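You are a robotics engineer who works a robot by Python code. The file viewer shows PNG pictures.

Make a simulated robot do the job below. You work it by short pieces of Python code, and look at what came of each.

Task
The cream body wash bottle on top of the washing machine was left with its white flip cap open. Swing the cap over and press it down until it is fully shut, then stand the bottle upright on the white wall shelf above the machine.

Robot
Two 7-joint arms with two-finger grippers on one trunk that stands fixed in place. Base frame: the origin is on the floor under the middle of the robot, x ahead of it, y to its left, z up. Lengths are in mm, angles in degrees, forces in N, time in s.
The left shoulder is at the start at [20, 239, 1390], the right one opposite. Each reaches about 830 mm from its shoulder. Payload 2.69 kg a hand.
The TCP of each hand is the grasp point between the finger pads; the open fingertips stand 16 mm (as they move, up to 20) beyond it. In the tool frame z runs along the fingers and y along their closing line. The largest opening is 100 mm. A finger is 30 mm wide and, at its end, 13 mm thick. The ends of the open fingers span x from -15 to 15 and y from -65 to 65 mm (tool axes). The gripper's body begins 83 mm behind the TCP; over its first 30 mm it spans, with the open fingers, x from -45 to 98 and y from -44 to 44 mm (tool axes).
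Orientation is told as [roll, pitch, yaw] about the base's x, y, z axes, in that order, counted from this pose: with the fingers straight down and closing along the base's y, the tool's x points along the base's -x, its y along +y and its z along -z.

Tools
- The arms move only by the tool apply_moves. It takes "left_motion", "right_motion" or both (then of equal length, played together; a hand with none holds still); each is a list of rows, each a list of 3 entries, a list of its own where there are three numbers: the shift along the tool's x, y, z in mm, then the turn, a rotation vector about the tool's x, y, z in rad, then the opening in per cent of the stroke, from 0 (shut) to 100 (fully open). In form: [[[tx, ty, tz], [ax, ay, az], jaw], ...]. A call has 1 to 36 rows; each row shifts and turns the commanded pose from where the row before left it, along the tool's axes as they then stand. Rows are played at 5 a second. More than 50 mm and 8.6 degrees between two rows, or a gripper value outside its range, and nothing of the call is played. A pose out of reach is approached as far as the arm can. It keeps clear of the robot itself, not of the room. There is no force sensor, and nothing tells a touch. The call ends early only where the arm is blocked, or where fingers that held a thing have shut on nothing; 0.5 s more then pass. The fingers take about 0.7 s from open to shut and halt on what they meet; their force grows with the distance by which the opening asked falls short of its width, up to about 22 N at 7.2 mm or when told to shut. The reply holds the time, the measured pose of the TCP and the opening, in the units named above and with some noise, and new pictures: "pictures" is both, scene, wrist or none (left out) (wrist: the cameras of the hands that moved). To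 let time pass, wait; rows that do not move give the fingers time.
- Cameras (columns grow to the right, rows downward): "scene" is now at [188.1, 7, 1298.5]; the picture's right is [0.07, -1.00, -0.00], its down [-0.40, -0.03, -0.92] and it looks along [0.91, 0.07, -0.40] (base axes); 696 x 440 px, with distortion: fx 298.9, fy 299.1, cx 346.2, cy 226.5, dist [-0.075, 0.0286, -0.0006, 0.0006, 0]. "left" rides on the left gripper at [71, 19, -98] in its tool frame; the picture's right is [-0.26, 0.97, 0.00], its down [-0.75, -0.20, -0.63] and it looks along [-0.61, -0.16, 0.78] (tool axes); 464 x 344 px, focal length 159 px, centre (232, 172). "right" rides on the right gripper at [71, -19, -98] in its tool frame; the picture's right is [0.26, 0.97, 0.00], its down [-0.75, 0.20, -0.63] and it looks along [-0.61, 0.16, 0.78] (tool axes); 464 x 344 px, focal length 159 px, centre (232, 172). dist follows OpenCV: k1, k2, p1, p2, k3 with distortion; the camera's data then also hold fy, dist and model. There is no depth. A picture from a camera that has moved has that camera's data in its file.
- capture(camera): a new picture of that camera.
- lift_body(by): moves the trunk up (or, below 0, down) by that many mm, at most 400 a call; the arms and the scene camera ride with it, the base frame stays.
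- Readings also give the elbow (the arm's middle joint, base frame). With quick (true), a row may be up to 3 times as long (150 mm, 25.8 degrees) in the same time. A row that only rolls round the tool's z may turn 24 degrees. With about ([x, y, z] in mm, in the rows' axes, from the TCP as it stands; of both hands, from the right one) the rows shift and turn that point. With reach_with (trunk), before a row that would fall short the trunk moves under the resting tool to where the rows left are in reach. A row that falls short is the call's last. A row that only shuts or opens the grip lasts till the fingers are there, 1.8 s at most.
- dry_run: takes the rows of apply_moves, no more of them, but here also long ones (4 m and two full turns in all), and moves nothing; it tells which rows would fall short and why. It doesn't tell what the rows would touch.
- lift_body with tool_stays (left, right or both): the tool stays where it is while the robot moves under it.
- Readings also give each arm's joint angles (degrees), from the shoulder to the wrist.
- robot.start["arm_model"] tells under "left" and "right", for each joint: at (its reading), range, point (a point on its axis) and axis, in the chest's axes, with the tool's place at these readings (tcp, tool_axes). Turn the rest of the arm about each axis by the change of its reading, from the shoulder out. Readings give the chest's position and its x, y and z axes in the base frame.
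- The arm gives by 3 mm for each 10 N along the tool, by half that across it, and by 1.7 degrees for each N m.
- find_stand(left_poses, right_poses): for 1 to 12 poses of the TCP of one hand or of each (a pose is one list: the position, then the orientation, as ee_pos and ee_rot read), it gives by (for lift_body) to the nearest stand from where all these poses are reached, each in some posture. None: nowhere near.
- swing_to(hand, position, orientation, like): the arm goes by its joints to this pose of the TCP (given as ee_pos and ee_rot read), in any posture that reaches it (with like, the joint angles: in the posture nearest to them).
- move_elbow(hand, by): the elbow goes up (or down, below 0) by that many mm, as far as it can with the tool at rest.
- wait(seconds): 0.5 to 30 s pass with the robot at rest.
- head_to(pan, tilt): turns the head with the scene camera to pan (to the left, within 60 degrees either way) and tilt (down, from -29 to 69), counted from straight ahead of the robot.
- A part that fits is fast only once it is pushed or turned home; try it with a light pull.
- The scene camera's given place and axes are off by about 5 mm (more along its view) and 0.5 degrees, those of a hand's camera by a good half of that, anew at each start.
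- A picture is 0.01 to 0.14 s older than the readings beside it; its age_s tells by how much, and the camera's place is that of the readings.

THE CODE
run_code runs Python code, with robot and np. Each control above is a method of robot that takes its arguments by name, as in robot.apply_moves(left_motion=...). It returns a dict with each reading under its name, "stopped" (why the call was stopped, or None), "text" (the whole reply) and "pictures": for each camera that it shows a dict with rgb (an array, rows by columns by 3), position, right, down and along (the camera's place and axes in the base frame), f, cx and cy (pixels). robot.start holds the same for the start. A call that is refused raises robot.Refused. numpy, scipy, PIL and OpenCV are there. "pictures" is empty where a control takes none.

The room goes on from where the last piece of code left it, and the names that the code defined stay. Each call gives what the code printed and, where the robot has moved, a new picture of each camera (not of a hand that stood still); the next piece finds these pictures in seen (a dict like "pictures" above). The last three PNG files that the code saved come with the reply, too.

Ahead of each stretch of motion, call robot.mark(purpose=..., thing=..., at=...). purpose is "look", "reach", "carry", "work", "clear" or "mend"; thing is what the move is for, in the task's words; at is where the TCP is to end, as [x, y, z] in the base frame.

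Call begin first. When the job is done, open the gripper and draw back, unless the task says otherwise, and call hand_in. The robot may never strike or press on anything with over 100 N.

Request:
begin()

```text
The code runs in /workdir/runs/start0.
clock: 0.0
left_ee_pos: [364.8, 231.2, 1629.3]
left_ee_rot: [0.1, 0.0, -0.1]
left_grip_width: 100.0
left_joint angles: [169.8, 20.6, 38.8, 67.4, -25.5, -114.4, 26.4]
left_elbow: [100.6, 337.2, 1691.4]
right_ee_pos: [354.8, -91.5, 1619.7]
right_ee_rot: [-0.1, 0.0, -0.1]
right_grip_width: 99.8
right_joint angles: [161.9, 11.0, 58.2, 64.8, -23.8, -112.2, 46.8]
right_elbow: [136.1, -273.9, 1691.4]
trunk travel left (down, up): [-617.0, 73.0]
chest position: [23.5, -0.5, 1388.9]
chest axes: [[0.9999, -0.0002, -0.0172], [0.0002, 1.0, 0.0], [0.0172, 0.0, 0.9999]]
head pan, tilt: [4.2, 22.8]
at 0 s; pictures: scene, right, left
```

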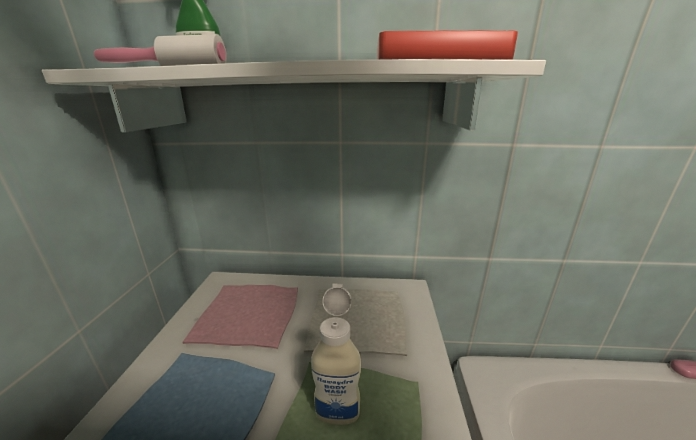

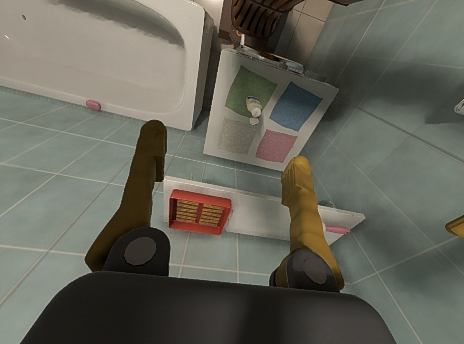

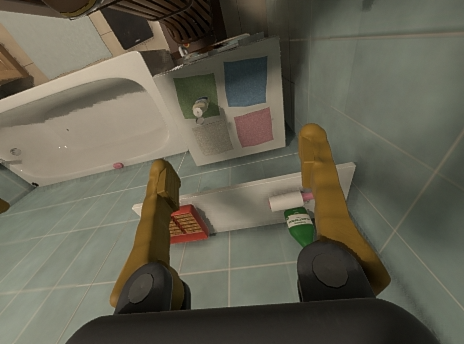

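```python
import json
s=robot.start
for k,v in s.items():
    if k not in('pictures',): print(k, v)
for c,p in s['pictures'].items():
    print(c,{k:(v if k!='rgb' else v.shape) for k,v in p.items()})
from PIL import Image
def crop(p,box,sc,name):
    im=Image.fromarray(p['rgb']).crop(box); im=im.resize((im.width*sc,im.height*sc),Image.LANCZOS); im.save(name)
crop(s['pictures']['scene'],(280,270,400,440),6,'a.png')
crop(s['pictures']['right'],(200,40,340,180),6,'b.png')
crop(s['pictures']['left'],(160,40,300,180),6,'c.png')
print([m for m in dir(robot) if not m.startswith('_')])
```

```text
stopped None
text clock: 0.0
left_ee_pos: [364.8, 231.2, 1629.3]
left_ee_rot: [0.1, 0.0, -0.1]
left_grip_width: 100.0
left_joint angles: [169.8, 20.6, 38.8, 67.4, -25.5, -114.4, 26.4]
left_elbow: [100.6, 337.2, 1691.4]
right_ee_pos: [354.8, -91.5, 1619.7]
right_ee_rot: [-0.1, 0.0, -0.1]
right_grip_width: 99.8
right_joint angles: [161.9, 11.0, 58.2, 64.8, -23.8, -112.2, 46.8]
right_elbow: [136.1, -273.9, 1691.4]
trunk travel left (down, up): [-617.0, 73.0]
chest position: [23.5, -0.5, 1388.9]
chest axes: [[0.9999, -0.0002, -0.0172], [0.0002, 1.0, 0.0], [0.0172, 0.0, 0.9999]]
head pan, tilt: [4.2, 22.8]
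clock 0.0
left_ee_pos [364.8, 231.2, 1629.3]
left_ee_rot [0.1, 0.0, -0.1]
left_grip_width 100.0
left_joint angles [169.8, 20.6, 38.8, 67.4, -25.5, -114.4, 26.4]
left_elbow [100.6, 337.2, 1691.4]
right_ee_pos [354.8, -91.5, 1619.7]
right_ee_rot [-0.1, 0.0, -0.1]
right_grip_width 99.8
right_joint angles [161.9, 11.0, 58.2, 64.8, -23.8, -112.2, 46.8]
right_elbow [136.1, -273.9, 1691.4]
trunk travel left (down, up) [-617.0, 73.0]
chest position [23.5, -0.5, 1388.9]
chest axes [[0.9999, -0.0002, -0.0172], [0.0002, 1.0, 0.0], [0.0172, 0.0, 0.9999]]
head pan, tilt [4.2, 22.8]
arm_model {'left': {'at': [169.77, 20.6, 38.82, 67.41, -25.54, -114.43, 26.39], 'range': [[-66.0, 170.0], [-23.0, 147.0], [-147.0, 147.0], [2.0, 144.0], [-164.0, 164.0], [-115.0, 115.0], [-172.0, 172.0]], 'point': [[-3.9, 169.8, 0.4], [-3.9, 238.8, 0.4], [10.6, 272.8, 89.8], [68.4, 334.8, 301.0], [139.6, 312.4, 367.1], [301.5, 230.1, 456.2], [303.4, 230.2, 401.3]], 'axis': [[0.0, -1.0, 0.0], [-0.987, 0.0, 0.1606], [-0.1504, -0.3518, -0.9239], [0.5747, 0.7293, -0.3712], [-0.8005, 0.4067, -0.4403], [-0.4452, -0.8952, -0.0175], [-0.0342, -0.0025, 0.9994]], 'slides': [False, False, False, False, False, False, False], 'tcp': [308.6, 230.6, 251.3], 'tool_axes': [[-0.9994, 0.0013, -0.0342], [0.0012, 1.0, 0.0025], [0.0342, 0.0025, -0.9994]]}, 'right': {'at': [161.9, 10.96, 58.19, 64.84, -23.82, -112.23, 46.77], 'range': [[-66.0, 170.0], [-23.0, 147.0], [-147.0, 147.0], [2.0, 144.0], [-164.0, 164.0], [-115.0, 115.0], [-172.0, 172.0]], 'point': [[-3.9, -169.8, 0.4], [-3.9, -238.8, 0.4], [24.0, -257.2, 91.1], [105.5, -275.5, 302.9], [165.6, -226.8, 365.9], [291.4, -90.4, 446.6], [293.3, -90.5, 391.6]], 'axis': [[0.0, -1.0, 0.0], [0.9557, 0.0, -0.2943], [0.2889, -0.1902, 0.9383], [-0.7827, 0.5175, 0.3459], [0.6218, 0.6743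, 0.3983], [0.727, -0.6862, 0.0266], [0.0343, -0.0023, -0.9994]], 'slides': [False, False, False, False, False, False, False], 'tcp': [298.4, -90.9, 241.7], 'tool_axes': [[-0.9994, 0.0017, -0.0343], [0.0018, 1.0, -0.0023], [0.0343, -0.0023, -0.9994]]}}
scene {'position': array([ 188.1,    7. , 1298.5]), 'right': array([ 0.0732, -0.9973, -0.0012]), 'down': array([-0.4024, -0.0284, -0.915 ]), 'along': array([ 0.9125,  0.0675, -0.4034]), 'f': 298.9, 'cx': 346.2, 'cy': 226.5, 'fy': 299.1, 'dist': array([-0.075 ,  0.0286, -0.0006,  0.0006,  0.    ]), 'model': 'radial', 'age_s': 0.019, 'rgb': (440, 696, 3)}
right {'position': array([ 283.7, -109.1, 1718. ]), 'right': array([-0.255 ,  0.967 , -0.0026]), 'down': array([0.7512, 0.1999, 0.6292]), 'along': array([ 0.6089,  0.1585, -0.7773]), 'f': 159.1, 'cx': 232.0, 'cy': 172.0, 'age_s': 0.018, 'rgb': (344, 464, 3)}
left {'position': array([ 294.3,  247.5, 1728.6]), 'right': array([0.2593, 0.9658, 0.0014]), 'down': array([ 0.7505, -0.2024,  0.6291]), 'along': array([ 0.6078, -0.1621, -0.7774]), 'f': 159.1, 'cx': 232.0, 'cy': 172.0, 'age_s': 0.047, 'rgb': (344, 464, 3)}
['Refused', 'start']
at 0 s; pictures: a.png, b.png, c.png
```

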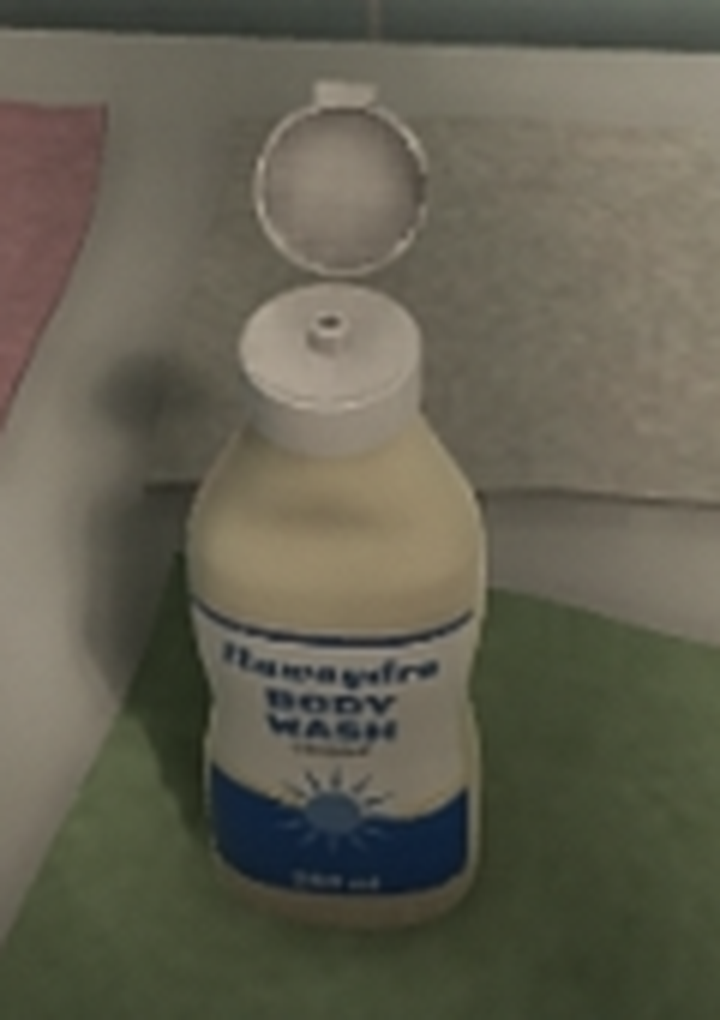

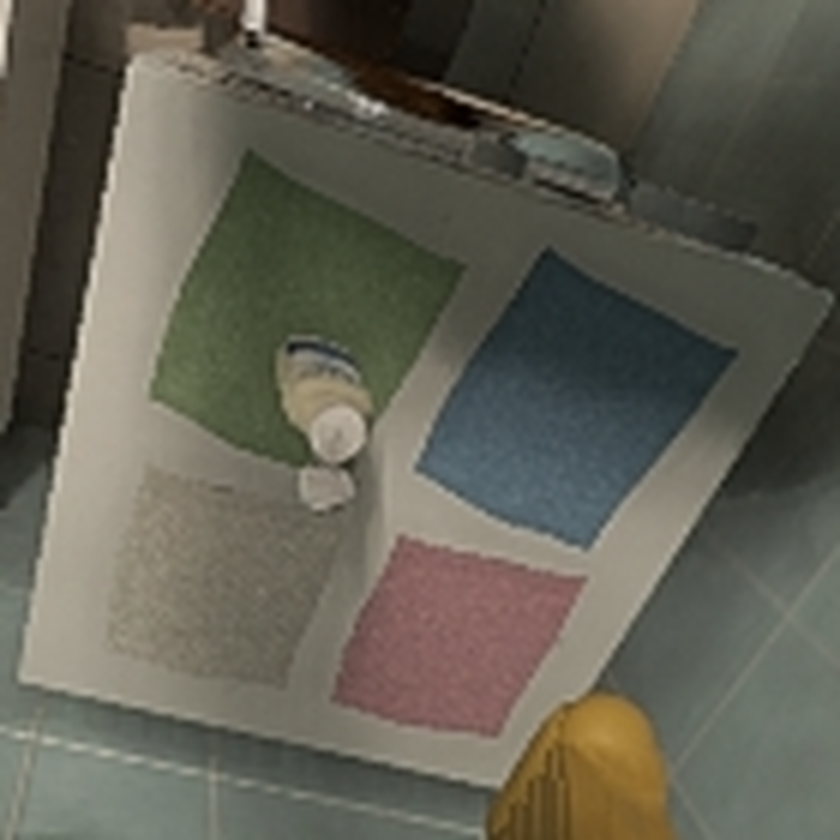

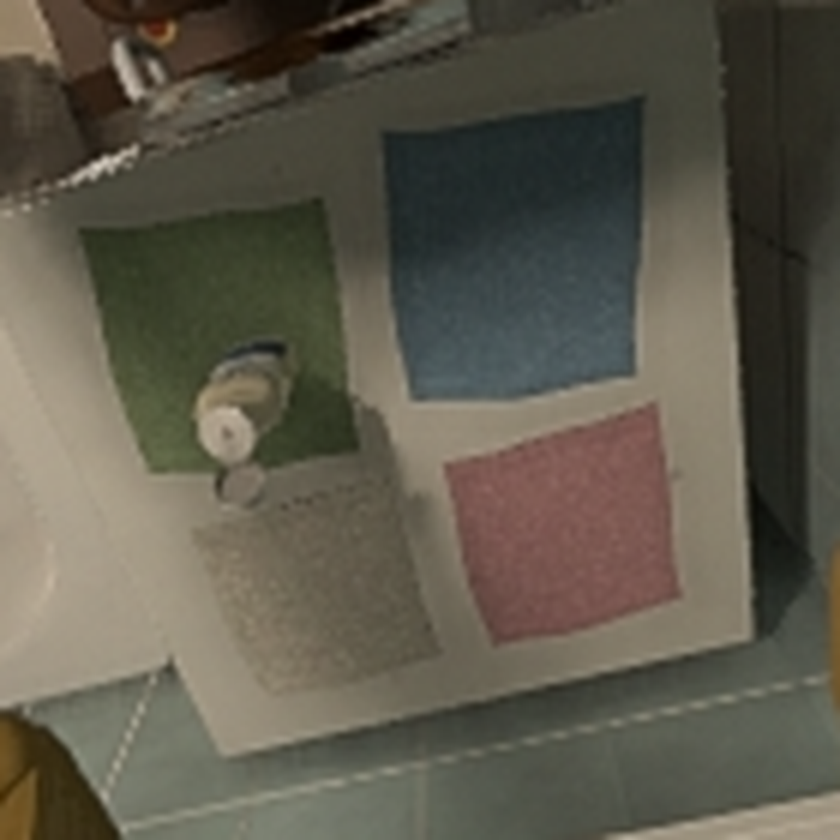

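```python
import cv2
from scipy.spatial.transform import Rotation as Rot
def ray(p,uv):
    u,v=uv
    if 'dist' in p:
        K=np.array([[p['f'],0,p['cx']],[0,p['fy'],p['cy']],[0,0,1]])
        x,y=cv2.undistortPointsIter(np.array([[[u,v]]],float),K,np.array(p['dist']),None,None,(3,100,1e-9))[0,0]
    else: x,y=(u-p['cx'])/p['f'],(v-p['cy'])/p['f']
    d=np.array(p['along'])+x*np.array(p['right'])+y*np.array(p['down'])
    return np.array(p['position'],float),d/np.linalg.norm(d)
def proj(p,X):
    X=np.atleast_2d(np.array(X,float))-p['position']
    c=np.stack([X@p['right'],X@p['down'],X@p['along']],1)
    if 'dist' in p:
        K=np.array([[p['f'],0,p['cx']],[0,p['fy'],p['cy']],[0,0,1]])
        return cv2.projectPoints(c,np.zeros(3),np.zeros(3),K,np.array(p['dist']))[0][:,0]
    return c[:,:2]/c[:,2:]*p['f']+[p['cx'],p['cy']]
def tri(*obs):
    A=np.zeros((3,3));b=np.zeros(3)
    for p,uv in obs:
        o,d=ray(p,uv);M=np.eye(3)-np.outer(d,d);A+=M;b+=M@o
    X=np.linalg.solve(A,b)
    return X.round(1),[ (proj(p,X)[0]-uv).round(1).tolist() for p,uv in obs]
def onz(p,uv,z):
    o,d=ray(p,uv);return (o+d*(z-o[2])/d[2]).round(1)
def onx(p,uv,x):
    o,d=ray(p,uv);return (o+d*(x-o[0])/d[0]).round(1)
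S0,R0,L0=[s['pictures'][k] for k in('scene','right','left')]
fs=lambda x,y:(280+x/6-.5,270+y/6-.5)
fr=lambda x,y:(200+x/6-.5,40+y/6-.5)
fl=lambda x,y:(160+x/6-.5,40+y/6-.5)
print('spout',tri((S0,fs(329,322)),(R0,fr(338,436)),(L0,fl(228,433))))
print('lid ctr',tri((S0,fs(343,187)),(R0,fr(326,487)),(L0,fl(240,486))))
print('pink far R',tri((S0,(297.5,287)),(R0,fr(333,700)),(L0,fl(495,645))))
print('pink far L',tri((S0,(223,285)),(R0,fr(497,737)),(L0,fl(681,597))))
print('pink near L',tri((S0,(183,343)),(R0,fr(587,577)),(L0,fl(658,402))))
print('pink near R',tri((S0,(278,347)),(R0,fr(402,535)),(L0,fl(444,464))))
print('blue far R',tri((S0,(275,373)),(R0,fr(416,467)),(L0,fl(411,400))))
print('green far R',tri((S0,(419,382)),(R0,fr(150,399)),(L0,fl(148,472))))
print('machine far R',tri((S0,(426,280)),(R0,fr(20,682)),(L0,fl(226,756))))
crop(S0,(0,0,360,150),4,'a.png')
crop(R0,(140,160,380,260),6,'b.png')
crop(L0,(120,150,370,260),6,'c.png')
```

```text
spout (array([ 477.4,   44.8, 1036.2]), [[-1.0, 0.9], [0.1, 0.0], [-0.3, 0.4]])
lid ctr (array([ 510. ,   44.4, 1048.3]), [[-0.5, -0.5], [-0.3, -0.1], [0.1, -0.2]])
pink far R (array([795.1, 176.2, 859.5]), [[-0.9, 0.6], [-0.0, 0.5], [-0.4, -0.1]])
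pink far L (array([794.4, 370.3, 855. ]), [[-0.2, 0.4], [0.1, 0.1], [-0.2, 0.1]])
pink near L (array([599.6, 370.5, 848.8]), [[-2.0, 0.8], [-0.4, 0.3], [-0.3, 0.1]])
pink near R (array([601.1, 173.4, 857.4]), [[-2.0, 0.4], [-0.4, 0.1], [-0.3, 0.1]])
blue far R (array([536.8, 159.8, 862.6]), [[-2.0, 0.9], [-0.3, 0.3], [-0.4, 0.1]])
green far R (array([534.9, -86.1, 868.6]), [[-1.0, -0.5], [-0.2, -0.4], [0.0, 0.2]])
machine far R (array([ 861.2, -152.5,  852.4]), [[-0.7, 0.2], [-0.1, 0.1], [-0.3, -0.0]])
at 0 s; pictures: a.png, b.png, c.png
```

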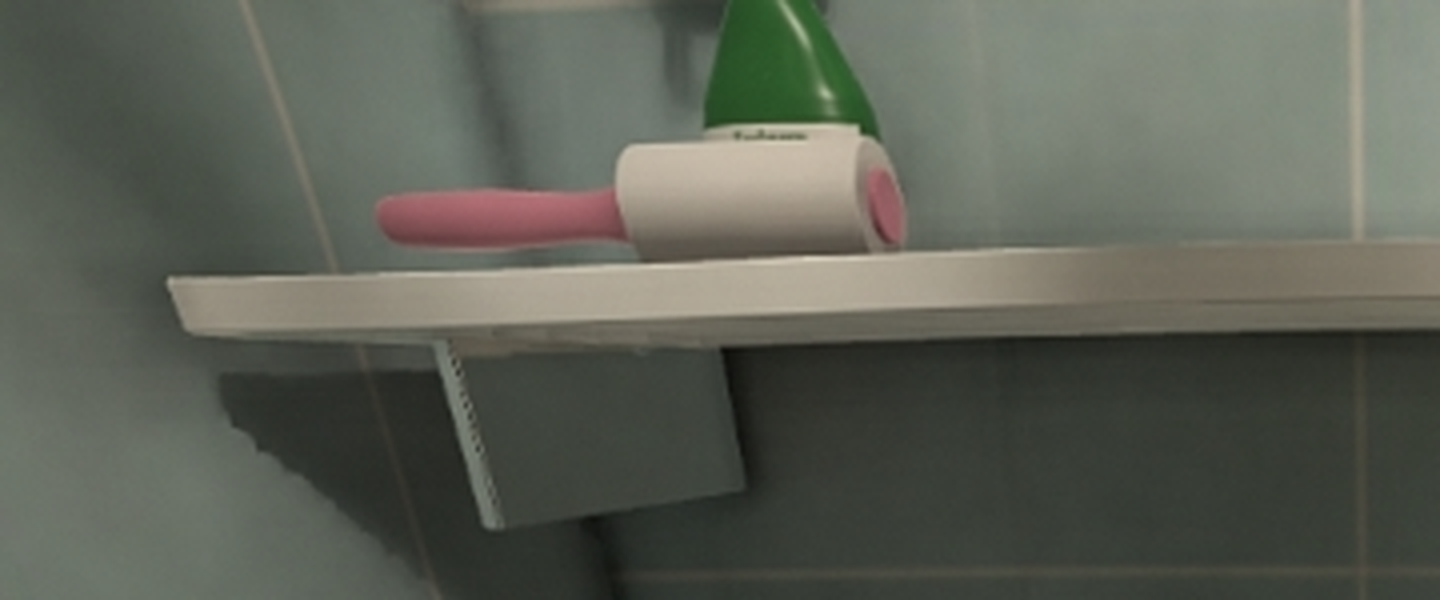

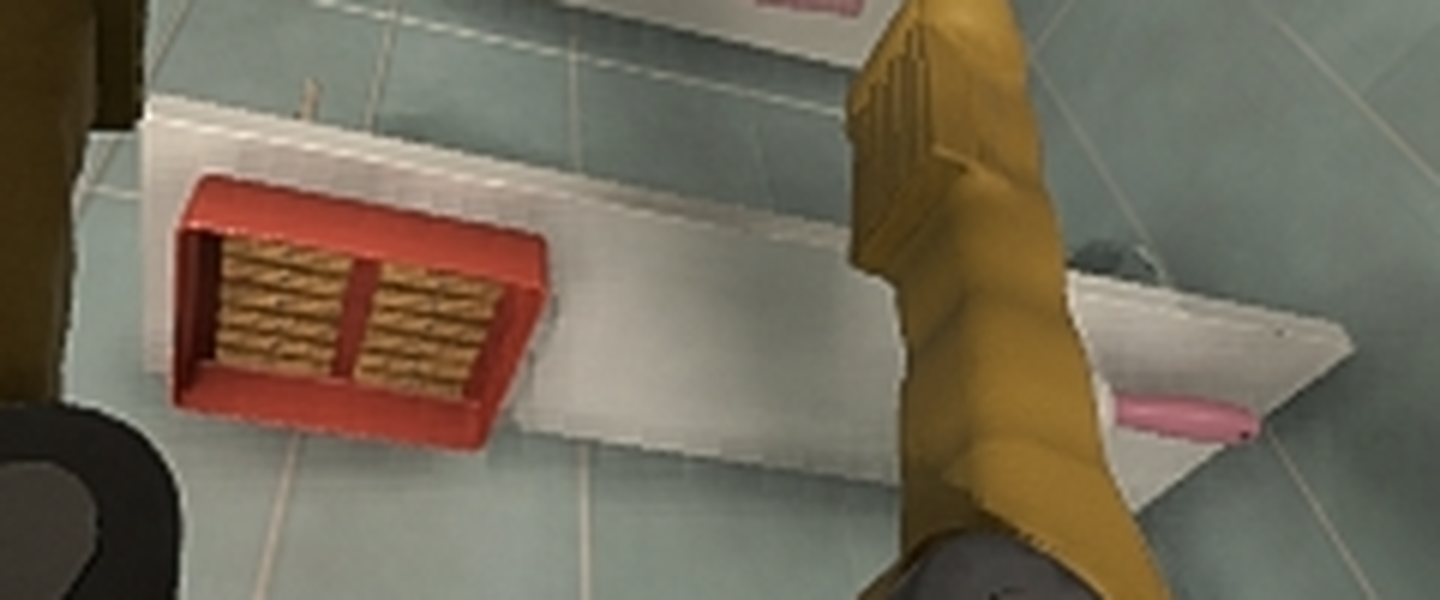

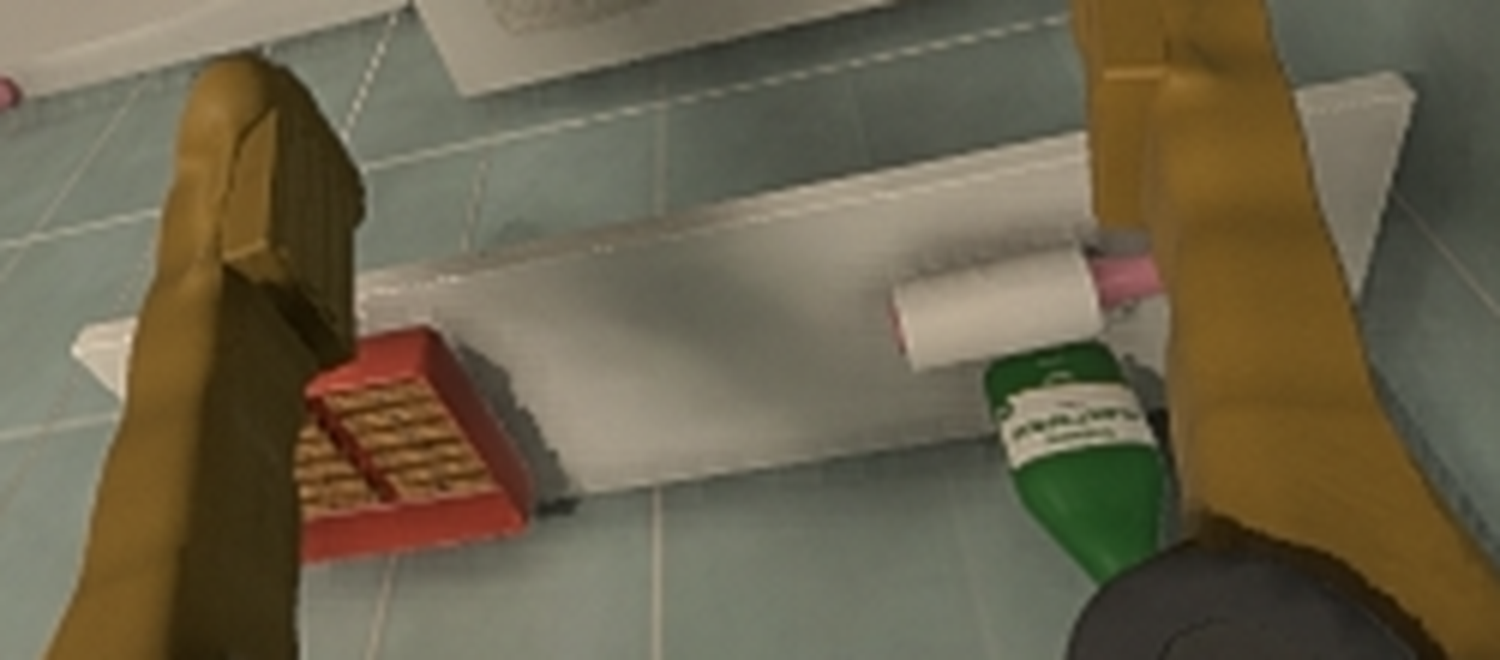

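```python
gs=lambda x,y:(x/4-.5,y/4-.5)
gr=lambda x,y:(140+x/6-.5,160+y/6-.5)
gl=lambda x,y:(120+x/6-.5,150+y/6-.5)
print('shelf front L top',tri((S0,gs(167,278)),(R0,gr(1355,346)),(L0,gl(1416,95))))
print('shelf front R top',tri((S0,(545.5,60)),(R0,gr(141,116)),(L0,gl(71,350))))
for z in(1350,):
    print('back',onz(L0,gl(660,487),z),onz(L0,gl(980,437),z),onz(R0,gr(580,436),z),onz(R0,gr(890,483),z))
    print('front',onz(L0,gl(660,238),z),onz(R0,gr(580,196),z))
    print('roller',onz(L0,gl(895,300),z+25),'box',onz(L0,gl(430,325),z),onz(R0,gr(545,240),z))
print('machine front',onz(R0,fr(135,62),853),onz(R0,fr(828,292),853),onz(L0,fl(715,5),853))
print('bottle base',onz(S0,fs(340,927),856),onz(S0,fs(210,880),856),onz(S0,fs(478,890),856))
for n,uv in dict(shL=(188,560),shR=(487,560),wL=(212,690),wR=(473,690),bL=(205,760),bR=(481,760),capL=(240,345),capR=(422,345),lidL=(254,187),lidR=(431,187)).items():
    print(n,onx(S0,fs(*uv),477 if 'lid' not in n else 510))
def avg(cam,n=8):
    ps=[robot.capture(camera=cam)['pictures'][cam] for i in range(n)]
    p=dict(ps[-1]);p['rgb']=np.mean([q['rgb'].astype(float) for q in ps],0).round().astype(np.uint8)
    for k in('position','right','down','along'): p[k]=np.mean([q[k] for q in ps],0)
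    return p
S1=avg('scene')
crop(S1,(305,275,370,360),12,'a.png')
```

```text
shelf front L top (array([ 664.6,  530.3, 1345. ]), [[-1.5, 0.2], [-0.0, 0.6], [-0.7, -0.2]])
shelf front R top (array([ 656.1, -233.8, 1349.6]), [[2.4, -1.4], [-0.2, 0.6], [0.9, -0.8]])
back [ 905.4   72.6 1350. ] [ 902.3  301.5 1350. ] [ 888.3   67.9 1350. ] [ 891.   312.4 1350. ]
front [ 659.6  141.3 1350. ] [6.516e+02 1.200e+00 1.350e+03]
roller [ 716.1  261.  1375. ] box [ 695.   -13.7 1350. ] [ 691.8   -8.4 1350. ]
machine front [ 316.7 -147.4  853. ] [318.  431.7 853. ] [336.7 442.3 853. ]
bottle base [462.4  42.8 856. ] [471.9  76.9 856. ] [474.4   9.  856. ]
shL [477.   77.3 965.2]
shR [477.    9.2 971. ]
wL [477.   73.9 921.5]
wR [477.   11.6 927.6]
bL [477.   77.  895.6]
bR [477.    9.2 902.6]
capL [ 477.    62.5 1030.5]
capR [ 477.    24.  1033.2]
lidL [ 510.    63.8 1046.4]
lidR [ 510.    24.1 1048.6]
at 0 s; pictures: a.png
```

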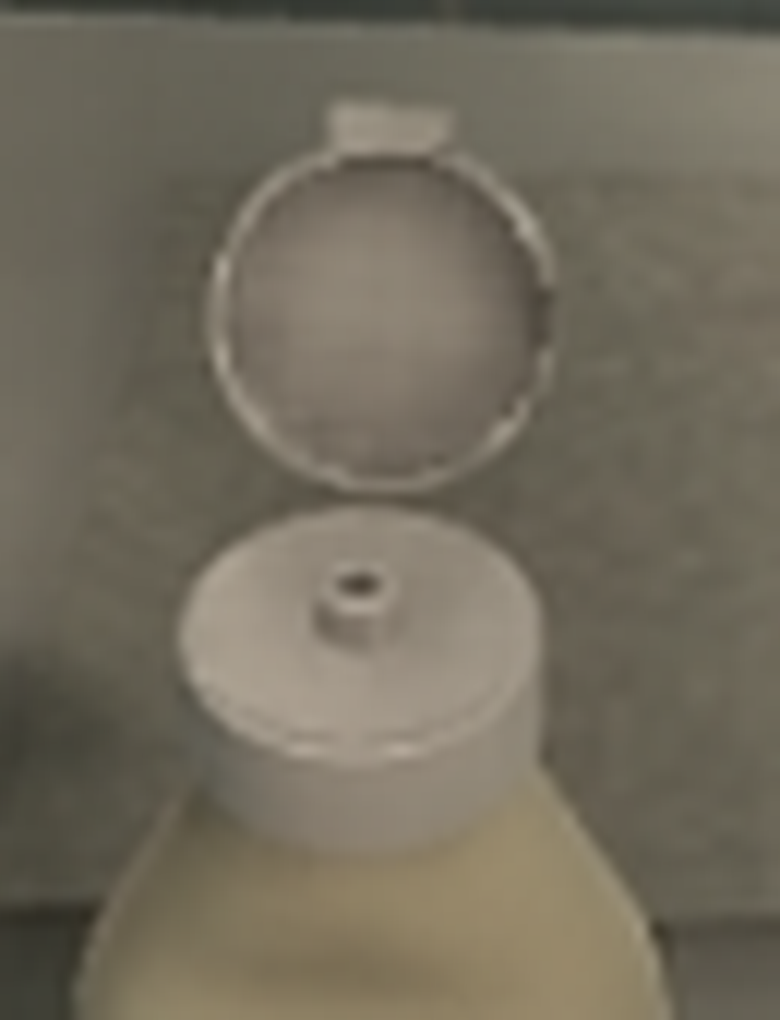

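```python
print('corner',onx(S0,(178,249),900),onx(S0,(152,143),900))
R0m=np.diag([-1.,1,-1])
def RM(rpy): return Rot.from_euler('xyz',rpy,degrees=True).as_matrix()@R0m
def RPY(R): return Rot.from_matrix(R@R0m.T).as_euler('xyz',degrees=True).round(2)
print(RM([0,-60,0]).T.round(2), RM([0,0,90]).T.round(2))
cmd={h:[np.array(s[h+'_ee_pos']),RM(s[h+'_ee_rot']),100.] for h in('left','right')}
from scipy.spatial.transform import Slerp
from scipy.special import comb
def to_rows(h,poses):
    p,R,_=cmd[h];rows=[]
    for q,Q,j in poses:
        rows.append([(R.T@(q-p)).tolist(),Rot.from_matrix(R.T@Q).as_rotvec().tolist(),float(j)]);p,R=q,Q
    return rows
def ease(n,a=0.25):
    t=(np.arange(n)+.5)/n; v=np.minimum(1,np.minimum(t,1-t)/a); v=np.sin(v*np.pi/2); return np.cumsum(v)/v.sum()
def bez(P,u):
    P=np.array(P,float);n=len(P)-1;t=np.linspace(0,1,600)
    C=sum(comb(n,i)*(t**i*(1-t)**(n-i))[:,None]*P[i] for i in range(n+1))
    L=np.r_[0,np.cumsum(np.linalg.norm(np.diff(C,axis=0),axis=1))]
    if L[-1]<1e-6: return np.repeat(P[:1],len(u),0)
    return np.stack([np.interp(u*L[-1],L,C[:,k]) for k in range(3)],1)
def path(h,ctrl,rpy,n,jaw=None,rs=(0,1),js=(0,1),start=None,a=0.25):
    p,R,j=start or cmd[h];u=ease(n,a);X=bez([p]+list(ctrl),u)
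    Q=R if rpy is None else RM(rpy); jaw=j if jaw is None else jaw
    sl=Slerp([0,1],Rot.from_matrix([R,Q]))
    f=lambda u,ab:float(np.clip((u-ab[0])/(ab[1]-ab[0]),0,1))
    return [(X[i],sl(f(u[i],rs)).as_matrix(),j+(jaw-j)*f(u[i],js)) for i in range(n)]
def chk(rows): return round(max(np.linalg.norm(r[0]) for r in rows),1),round(np.degrees(max(np.linalg.norm(r[1]) for r in rows)),1)
def go(left=None,right=None,dry=False,**kw):
    a={}
    for h,P in(('left',left),('right',right)):
        if P is not None: a[h+'_motion']=to_rows(h,P); print(h,len(P),'rows, max',chk(a[h+'_motion']))
    if dry:
        r=robot.dry_run(**a);print(r['text']);return r
    r=robot.apply_moves(**a,**kw)
    for h,P in(('left',left),('right',right)):
        if P is not None: cmd[h]=list(P[-1])
    print(r['text'])
    for h in('left','right'): print(h,'meas-cmd',(np.array(r[h+'_ee_pos'])-cmd[h][0]).round(1),np.degrees(Rot.from_matrix(RM(r[h+'_ee_rot'])@cmd[h][1].T).as_rotvec()).round(1))
    return r
PL=path('left',[(420,200,1300),(400,50,1080),(405,44,975)],[0,-60,0],20)
PR=path('right',[(430,-110,1400),(470,-80,1220),(510,-30,1125)],[0,0,90],20)
go(PL,PR,dry=True)
print(robot.find_stand(left_poses=[[405,44,975,0,-60,0],[479,44,927,0,-60,0],[540,100,1440,0,-60,0],[730,125,1420,0,-60,0]],right_poses=[[550,44,1062,0,0,90],[470,44,1050,0,0,90]])['text'])
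```

```text
corner [900.  549.7 897. ] [ 900.   549.1 1197.5]
[[-0.5   0.   -0.87]
 [ 0.    1.    0.  ]
 [ 0.87  0.   -0.5 ]] [[-0. -1.  0.]
 [-1.  0.  0.]
 [ 0.  0. -1.]]
left 20 rows, max (np.float64(41.8), np.float64(3.7))
right 20 rows, max (np.float64(32.2), np.float64(5.5))
every row is in reach
by: None
at 0 s; pictures: scene
```

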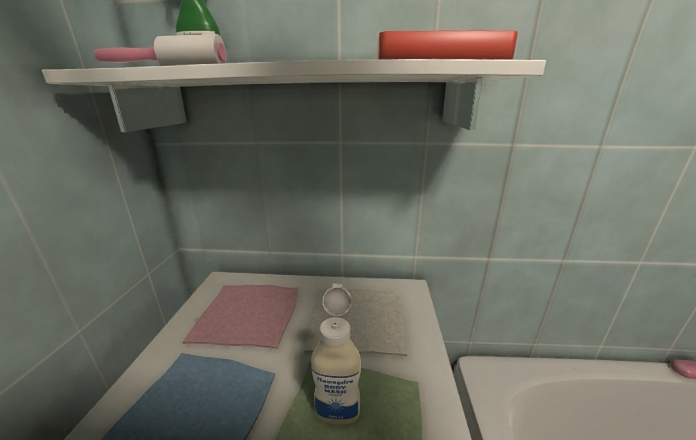

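```python
for P in [[405,44,975,0,-60,0],[479,44,927,0,-60,0],[540,100,1440,0,-60,0],[730,125,1420,0,-60,0]]:
    print('L',P,robot.find_stand(left_poses=[P])['text'])
for P in [[550,44,1062,0,0,90],[470,44,1050,0,0,90],[510,44,1095,0,0,90],[550,44,1062,0,0,0]]:
    print('R',P,robot.find_stand(right_poses=[P])['text'])
def pose(p,rpy,j=100): return (np.array(p,float),RM(rpy),j)
r=go(left=PL+[pose((479,44,927),[0,-60,0]),pose((479,44,1000),[0,-60,0]),pose((540,100,1440),[0,-60,0]),pose((730,125,1450),[0,-60,0]),pose((730,125,1420),[0,-60,0])],dry=True)
r=go(right=PR+[pose((550,44,1062),[0,0,90]),pose((510,44,1095),[0,0,90]),pose((470,44,1050),[0,0,90])],dry=True)
print(r)
```

```text
L [405, 44, 975, 0, -60, 0] by: 0.0
L [479, 44, 927, 0, -60, 0] by: 0.0
L [540, 100, 1440, 0, -60, 0] by: 0.0
L [730, 125, 1420, 0, -60, 0] by: 0.0
R [550, 44, 1062, 0, 0, 90] by: None
R [470, 44, 1050, 0, 0, 90] by: -100.0
R [510, 44, 1095, 0, 0, 90] by: -100.0
R [550, 44, 1062, 0, 0, 0] by: None
left 25 rows, max (np.float64(447.7), np.float64(3.7))
every row is in reach
right 23 rows, max (np.float64(105.1), np.float64(5.5))
every row is in reach
{'stopped': None, 'text': 'every row is in reach', 'every row is in reach': '', 'pictures': {}}
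at 0 s; pictures: scene
```

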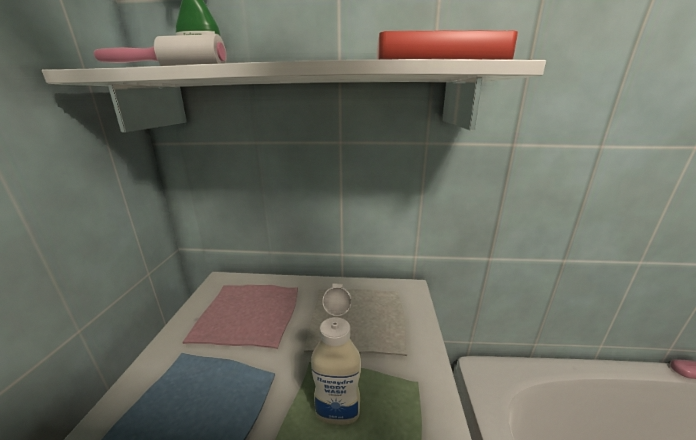

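```python
from scipy.optimize import least_squares
AM=s['arm_model'];Rc=np.array(s['chest axes']).T;pc=np.array(s['chest position'])
def fk(h,q):
    m=AM[h];R=np.eye(3);t=np.zeros(3);pts=[]
    for i in range(7):
        a=np.array(m['axis'][i]);p=np.array(m['point'][i]);pts.append(R@p+t)
        Ri=Rot.from_rotvec(a/np.linalg.norm(a)*np.radians(q[i]-m['at'][i])).as_matrix()
        t=t+R@(p-Ri@p);R=R@Ri
    W=lambda x:Rc@(Rc@x+pc)
    return W(R@np.array(m['tcp'])+t),Rc@Rc@R@np.array(m['tool_axes']).T,[W(x) for x in pts]
for h in AM: p,R,_=fk(h,AM[h]['at']);print(p.round(1),RPY(R))
def ik(h,p,R,q0):
    lo,hi=np.array(AM[h]['range']).T
    def f(q):
        a,B,_=fk(h,q);return np.r_[a-p,300*Rot.from_matrix(B@R.T).as_rotvec(),0.05*(q-q0)]
    r=least_squares(f,np.clip(q0,lo+.01,hi-.01),bounds=(lo,hi));return r.x,np.linalg.norm(r.fun[:6])
for h,P in(('right',PR+[pose((550,44,1062),[0,0,90]),pose((510,44,1095),[0,0,90]),pose((470,44,1050),[0,0,90])]),('left',PL+[pose((479,44,927),[0,-60,0])])):
    q=np.array(AM[h]['at'])
    for i,(p,R,_) in enumerate(P):
        q,e=ik(h,p,R,q)
        if i%3==1 or i>19: print(h,p.round(),q.round(),round(e,2),'elbow',fk(h,q)[2][3].round(),'wrist',fk(h,q)[2][5].round())
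```

```text
[ 364.6  230.  1628.9] [ 0.14  0.01 -0.1 ]
[ 353.9  -91.5 1619.7] [-0.13  0.01 -0.12]
right [ 361.  -93. 1601.] [ 161.   13.   59.   69.  -25. -109.   44.] 0.01 elbow [ 168. -286. 1684.] wrist [ 361.  -93. 1806.]
right [ 387.  -97. 1522.] [155.  18.  60.  83. -31. -97.  34.] 0.01 elbow [ 193. -316. 1666.] wrist [ 387.  -96. 1727.]
right [ 415.  -96. 1430.] [146.  21.  60.  93. -40. -86.  22.] 0.0 elbow [ 232. -332. 1636.] wrist [ 415.  -95. 1635.]
right [ 442.  -88. 1337.] [136.  21.  58.  98. -49. -76.   9.] 0.0 elbow [ 274. -329. 1597.] wrist [ 442.  -88. 1543.]
right [ 469.  -72. 1246.] [124.  17.  56.  95. -58. -68.  -5.] 0.0 elbow [ 316. -310. 1549.] wrist [ 469.  -72. 1451.]
right [ 496.  -47. 1161.] [112.  11.  55.  87. -64. -63. -20.] 0.01 elbow [ 349. -276. 1490.] wrist [ 496.  -47. 1366.]
right [ 510.  -30. 1125.] [106.   7.  55.  80. -66. -62. -28.] 0.0 elbow [ 359. -254. 1459.] wrist [ 510.  -30. 1330.]
right [ 550.   44. 1062.] [ 91. -10.  56.  47. -65. -66. -38.] 0.09 elbow [ 356. -157. 1375.] wrist [ 550.   44. 1267.]
right [ 510.   44. 1095.] [100.  -5.  56.  66. -65. -63. -27.] 0.04 elbow [ 361. -185. 1422.] wrist [ 510.   44. 1300.]
right [ 470.   44. 1050.] [ 98.  -5.  53.  75. -70. -56. -19.] 0.02 elbow [ 362. -186. 1412.] wrist [ 470.   44. 1255.]
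left [ 369.  229. 1604.] [ 170.   25.   42.   76.  -29. -109.   30.] 0.02 elbow [ 123.  355. 1680.] wrist [ 361.  228. 1809.]
left [ 384.  212. 1498.] [170.  35.  44. 103. -40. -85.  44.] 0.02 elbow [ 117.  404. 1657.] wrist [ 342.  212. 1699.]
left [ 396.  182. 1377.] [167.  33.  38. 127. -59. -56.  64.] 0.02 elbow [ 132.  400. 1655.] wrist [ 317.  182. 1566.]
left [ 403.  143. 1258.] [ 151.   22.   37.  141. -108.  -45.  114.] 0.06 elbow [ 218.  340. 1642.] wrist [ 289.  143. 1429.]
left [ 405.   98. 1141.] [ 120.    7.   39.  138. -142.  -71.  148.] 0.02 elbow [ 336.  260. 1527.] wrist [ 261.   98. 1287.]
left [ 404.   55. 1029.] [  95.   -8.   31.  120. -155.  -88.  158.] 0.01 elbow [ 361.  177. 1388.] wrist [ 236.   55. 1146.]
left [405.  44. 975.] [  84.  -13.   26.  109. -159.  -92.  160.] 0.0 elbow [ 350.  154. 1327.] wrist [ 227.   44. 1078.]
left [479.  44. 927.] [  80.  -12.   23.   89. -162.  -76.  157.] 0.02 elbow [ 346.  162. 1300.] wrist [ 301.   44. 1030.]
at 0 s; pictures: none, as the robot has not moved
```

```python
PL=path('left',[(460,215,1330),(415,120,1080),(408,46,972)],[0,-60,0],21)
PR=path('right',[(430,-110,1400),(470,-80,1220),(515,-25,1125)],[0,0,90],21)
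print([p[0].round().tolist() for p in PL[10:]])
r=go(PL,PR,dry=True)
if 'every row' in r['text']:
    robot.mark(purpose='reach',thing='body wash bottle and its flip cap',at=[408,46,972])
    r=go(PL,PR)
```

```text
[[424.0, 173.0, 1272.0], [425.0, 162.0, 1233.0], [424.0, 149.0, 1195.0], [423.0, 136.0, 1157.0], [421.0, 121.0, 1119.0], [418.0, 106.0, 1082.0], [415.0, 89.0, 1046.0], [412.0, 73.0, 1015.0], [410.0, 59.0, 992.0], [408.0, 49.0, 977.0], [408.0, 46.0, 972.0]]
left 21 rows, max (np.float64(40.5), np.float64(3.5))
right 21 rows, max (np.float64(30.8), np.float64(5.2))
every row is in reach
left 21 rows, max (np.float64(40.5), np.float64(3.5))
right 21 rows, max (np.float64(30.8), np.float64(5.2))
clock: 5.6
left_ee_pos: [406.9, 44.2, 971.0]
left_ee_rot: [0.4, -59.9, -0.3]
left_grip_width: 100.0
left_joint angles: [81.0, -7.2, 30.3, 107.6, -163.9, -93.3, 153.8]
left_elbow: [330.2, 182.4, 1316.4]
right_ee_pos: [512.8, -26.1, 1124.6]
right_ee_rot: [0.1, 0.3, 89.7]
right_grip_width: 99.8
right_joint angles: [106.5, 5.7, 54.6, 78.2, -65.4, -62.2, -28.4]
right_elbow: [334.0, -246.6, 1465.2]
left joints allow a turn about the tool's z of: [40.0, -20.0]
right joints allow a turn about the tool's z of: [230.0, -140.0]
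trunk travel left (down, up): [-617.0, 73.0]
chest position: [23.5, -0.5, 1388.8]
chest axes: [[0.9999, -0.0002, -0.0173], [0.0002, 1.0, 0.0], [0.0173, 0.0, 0.9999]]
head pan, tilt: [4.2, 22.8]
left meas-cmd [-1.1 -1.8 -1. ] [0.2 0.1 0. ]
right meas-cmd [-2.2 -1.1 -0.4] [-0.3  0.1 -0.3]
at 6 s; pictures: scene, right, left
```

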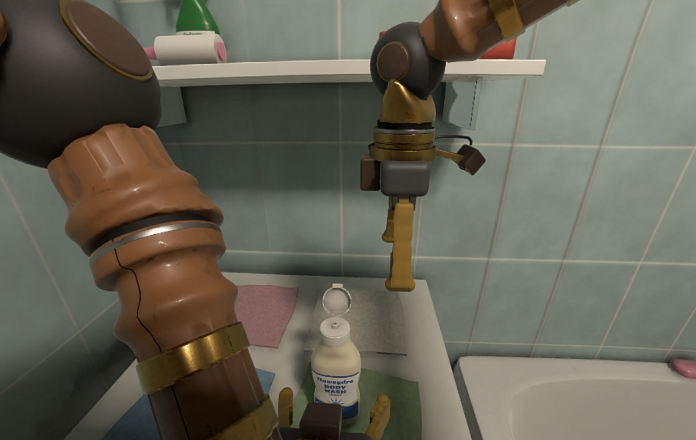

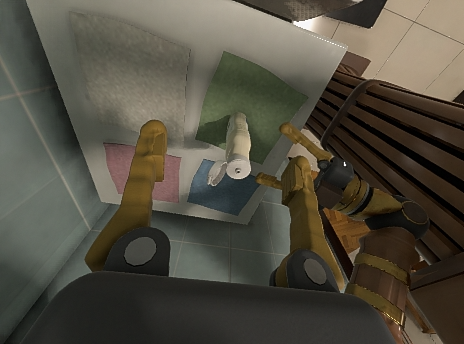

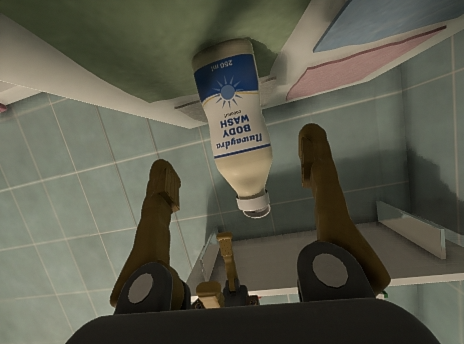

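```python
S2,R2,L2=avg('scene'),avg('right'),avg('left')
crop(R2,(195,105,265,195),12,'a.png')
crop(L2,(180,30,290,230),6,'b.png')
crop(S2,(270,270,430,440),6,'c.png')
for p in(S2,R2,L2):print(p['position'],p['along'])
```

```text
[ 188.1    7.  1298.3] [ 0.9125  0.0675 -0.4034]
[ 532.2  -95.9 1222.6] [-0.1606  0.6048 -0.78  ]
[285.8  63.7 960.5] [ 0.977  -0.1623  0.1382]
at 6 s; pictures: a.png, b.png, c.png
```

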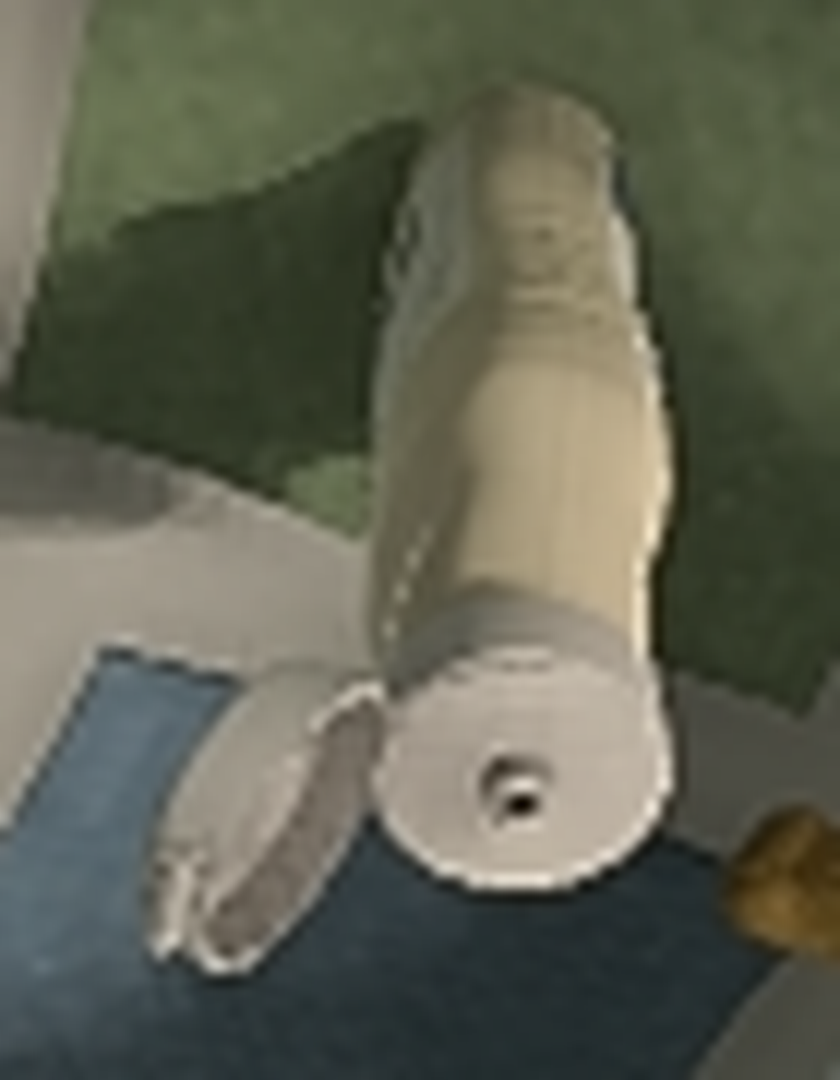

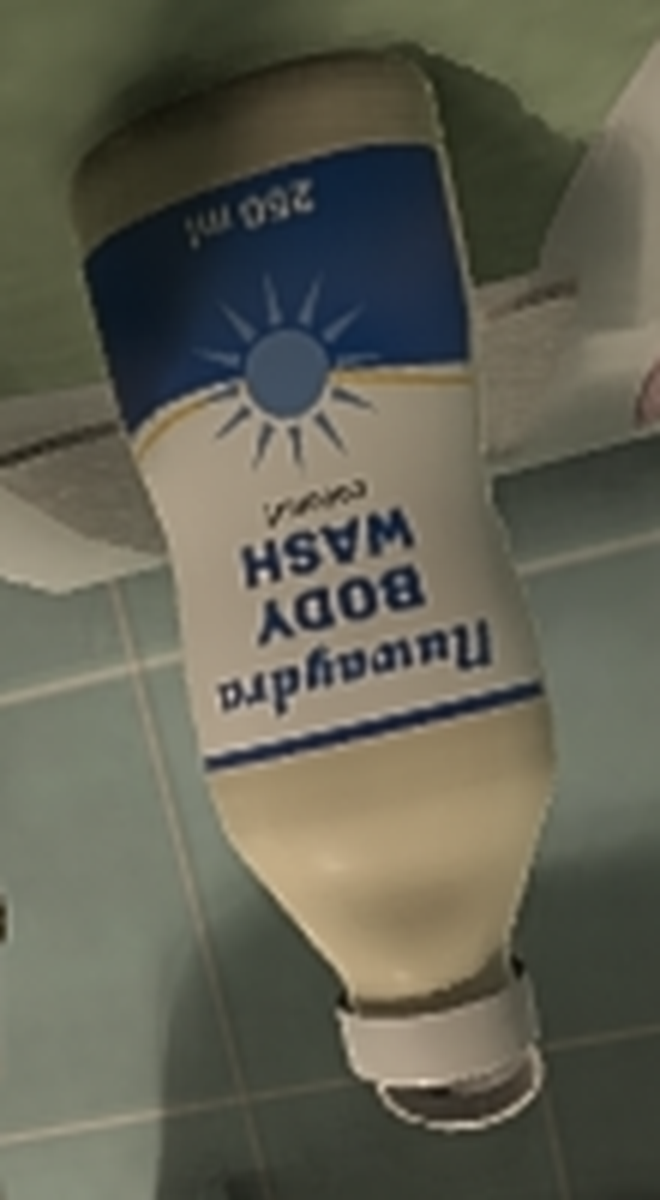

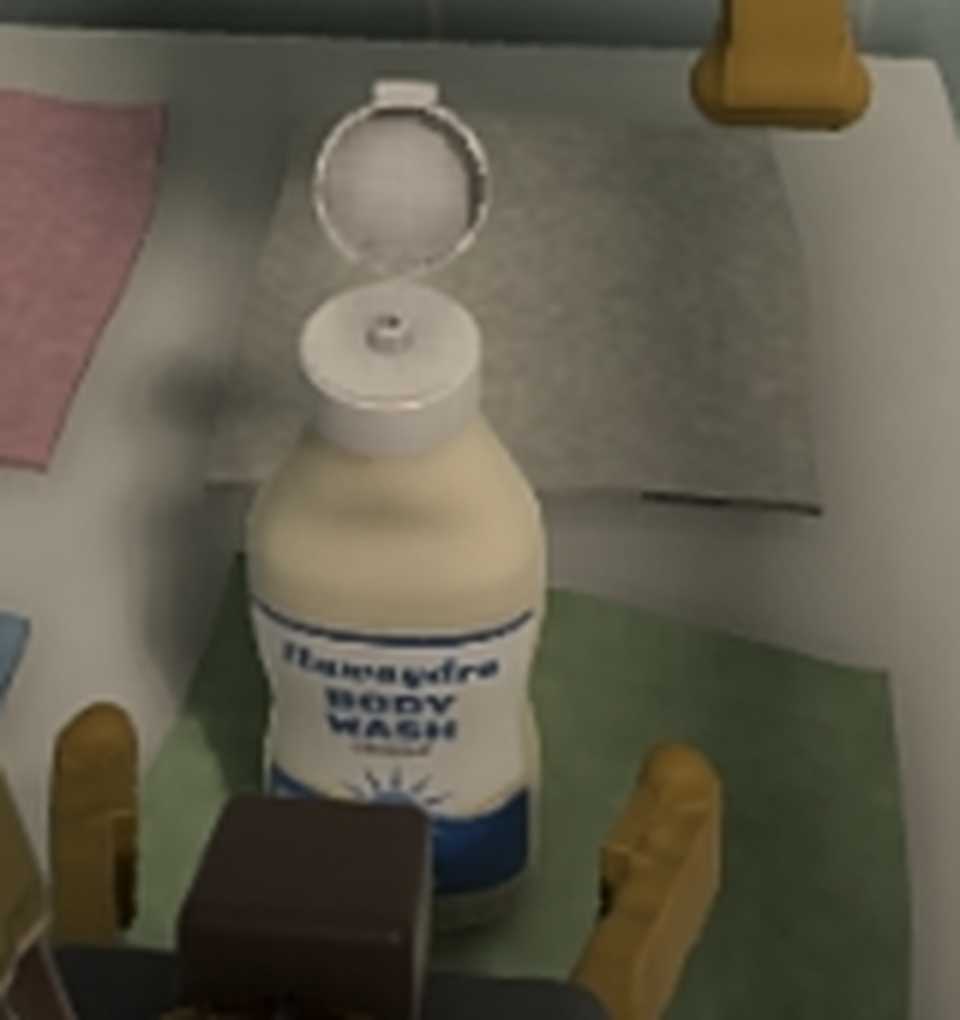

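```python
a_=lambda x,y:np.array((195+x/12-.5,105+y/12-.5))
b_=lambda x,y:np.array((180+x/6-.5,30+y/6-.5))
c_=lambda x,y:np.array((270+x/6-.5,270+y/6-.5))
d_=lambda x,y:np.array((305+x/12-.5,275+y/12-.5))
print('spout',tri((S2,d_(357,584)),(R2,a_(521,802))))
print('sun',tri((S0,fs(335,812)),(L2,b_(286,370))))
obs={'cap':[(S2,[d_(*u) for u in[(181,640),(543,630),(365,508),(355,757),(240,540),(490,545),(235,718),(480,718)]]),
            (R2,[a_(*u) for u in[(372,770),(673,770),(520,650),(525,890),(415,685),(625,685),(420,855),(628,855)]]),
            (L2,[b_(*u) for u in[(400,1084),(450,1079),(500,1064)]])],
     'lid':[(S2,[d_(*u) for u in[(208,320),(558,310),(385,492),(265,190),(510,195),(255,437),(510,437)]]),
            (R2,[a_(*u) for u in[(368,682),(310,722),(245,820),(195,900),(190,945),(228,975),(280,935),(335,865)]]),
            (L2,[b_(*u) for u in[(470,1132),(420,1123),(520,1112),(541,1075)]])]}
cams=[S2,R2,L2]
def pert(p,e):
    Q=Rot.from_rotvec(np.radians(e[3:])).as_matrix();q=dict(p);q['position']=p['position']+e[:3]
    for k in('right','down','along'):q[k]=Q@p[k]
    return q
def model(x,n=720):
    cx,cy,zt,r,th,ps,g=x[:7];t=np.linspace(0,2*np.pi,n)
    C=np.stack([r*np.cos(t),r*np.sin(t),0*t],1);H=np.array([r+g,0,0])
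    Ld=Rot.from_euler('y',th,degrees=True).apply(C-H)+H
    Z=Rot.from_euler('z',ps,degrees=True)
    return {'cap':Z.apply(C)+[cx,cy,zt],'lid':Z.apply(Ld)+[cx,cy,zt]}
def segd(P,u):
    A=P[:-1];B=P[1:];d=B-A;t=np.clip(((u-A)*d).sum(1)/(d*d).sum(1),0,1);return np.linalg.norm(A+t[:,None]*d-u,axis=1).min()
def res(x):
    M=model(x);o=[]
    for k,v in obs.items():
        for i,(p,U) in enumerate(v):
            P=proj(pert(p,x[7+6*i:13+6*i]),M[k]);o+=[segd(P,u)/0.4 for u in U]
    sg=np.r_[[4]*3,[.4]*3,[2]*3,[.25]*3,[2]*3,[.25]*3]
    return np.r_[o,x[7:]/sg,(x[6]-1)/1]
f=least_squares(res,np.r_[478,44,1030,19.5,125,0,1,np.zeros(18)],diff_step=None);print(f.x.round(1),f.cost)
X=f.x[0]
for n,uv in dict(b1=(72,190),b2=(432,80),lo1=(128,440),lo2=(474,360),w1=(172,560),w2=(492,495),u1=(207,770),u2=(546,690),s1=(220,820),s2=(556,765),c1=(338,1010),c2=(526,972)).items(): print(n,onx(L2,b_(*uv),X))
print('base front',onx(L2,b_(240,80),X-20))
print('thick',onz(R2,a_(372,480),975),onz(R2,a_(675,470),975))
```

```text
spout (array([ 484.3,   45.8, 1032.7]), [[-1.0, -0.9], [0.6, -1.0]])
sun (array([463.7,  46. , 899.6]), [[-1.9, -0.6], [-2.7, 0.1]])
[ 4.8350e+02  4.7100e+01  1.0309e+03  1.9500e+01  1.1510e+02  1.7000e+00
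  9.0000e-01 -1.5000e+00  2.0000e+00  2.6000e+00 -0.0000e+00 -4.0000e-01
  3.0000e-01 -1.5000e+00  5.0000e-01  8.0000e-01  1.0000e-01 -1.0000e-01
 -0.0000e+00  1.9000e+00 -1.0000e+00 -1.4000e+00  0.0000e+00  5.0000e-01
 -1.0000e-01] 29.130368317021006
b1 [483.5  14.  850.5]
b2 [483.5  84.8 852.6]
lo1 [483.5  12.9 897.8]
lo2 [483.5  82.6 901.5]
w1 [483.5  15.9 922.6]
w2 [483.5  81.  926.4]
u1 [483.5  12.4 965.9]
u2 [483.5  84.  965.5]
s1 [483.5  12.6 976.9]
s2 [483.5  83.1 980.6]
c1 [ 483.5   28.  1022.8]
c2 [ 483.5   69.  1022. ]
base front [463.5  51.9 854. ]
thick [507.9  39.2 975. ] [465.7  26.5 975. ]
at 6 s; pictures: none, as the robot has not moved
```

```python
from PIL import ImageDraw
def over(p,box,sc,name,sets):
    im=Image.fromarray(p['rgb']).crop(box); im=im.resize((im.width*sc,im.height*sc),Image.LANCZOS);d=ImageDraw.Draw(im)
    for P,c in sets:
        for u,v in (proj(p,P)+.5-box[:2])*sc: d.ellipse((u-1.5,v-1.5,u+1.5,v+1.5),fill=c)
    im.save(name)
def capm(cx,cy,zt,th,r=19.5,hl=9,ps=0,g=1):
    t=np.linspace(0,2*np.pi,48);C=np.stack([r*np.cos(t),r*np.sin(t),0*t],1);H=np.array([r+g,0,0])
    Z=Rot.from_euler('z',ps,degrees=True);Y=Rot.from_euler('y',th,degrees=True);o=np.array([cx,cy,zt])
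    L=lambda P:Z.apply(Y.apply(P-H)+H)+o
    tab=np.array([[-r-4,y,z] for y in np.linspace(-7,7,8) for z in(hl-2.5,hl)])
    return [(Z.apply(C)+o,'red'),(Z.apply(C)+o-[0,0,15],'orange'),(L(C),'lime'),(L(C+[0,0,hl]),'cyan'),(L(tab),'magenta')]
def tips(rd,h,z=16):
    p=np.array(rd[h+'_ee_pos']);R=RM(rd[h+'_ee_rot']);w=rd[h+'_grip_width']/2
    return (np.array([p+R@[x,sg*(w+y),z] for x in np.linspace(-15,15,7) for y in(0,6.5,13) for sg in(1,-1)]),'white')
M=capm(484,47,1030,115)+[tips(r,'left'),tips(r,'right')]
over(R2,(130,105,330,205),7,'a.png',M);over(L2,(140,110,340,250),7,'b.png',M);over(S2,(270,220,430,420),6,'c.png',M)
```

```text
at 6 s; pictures: a.png, b.png, c.png
```

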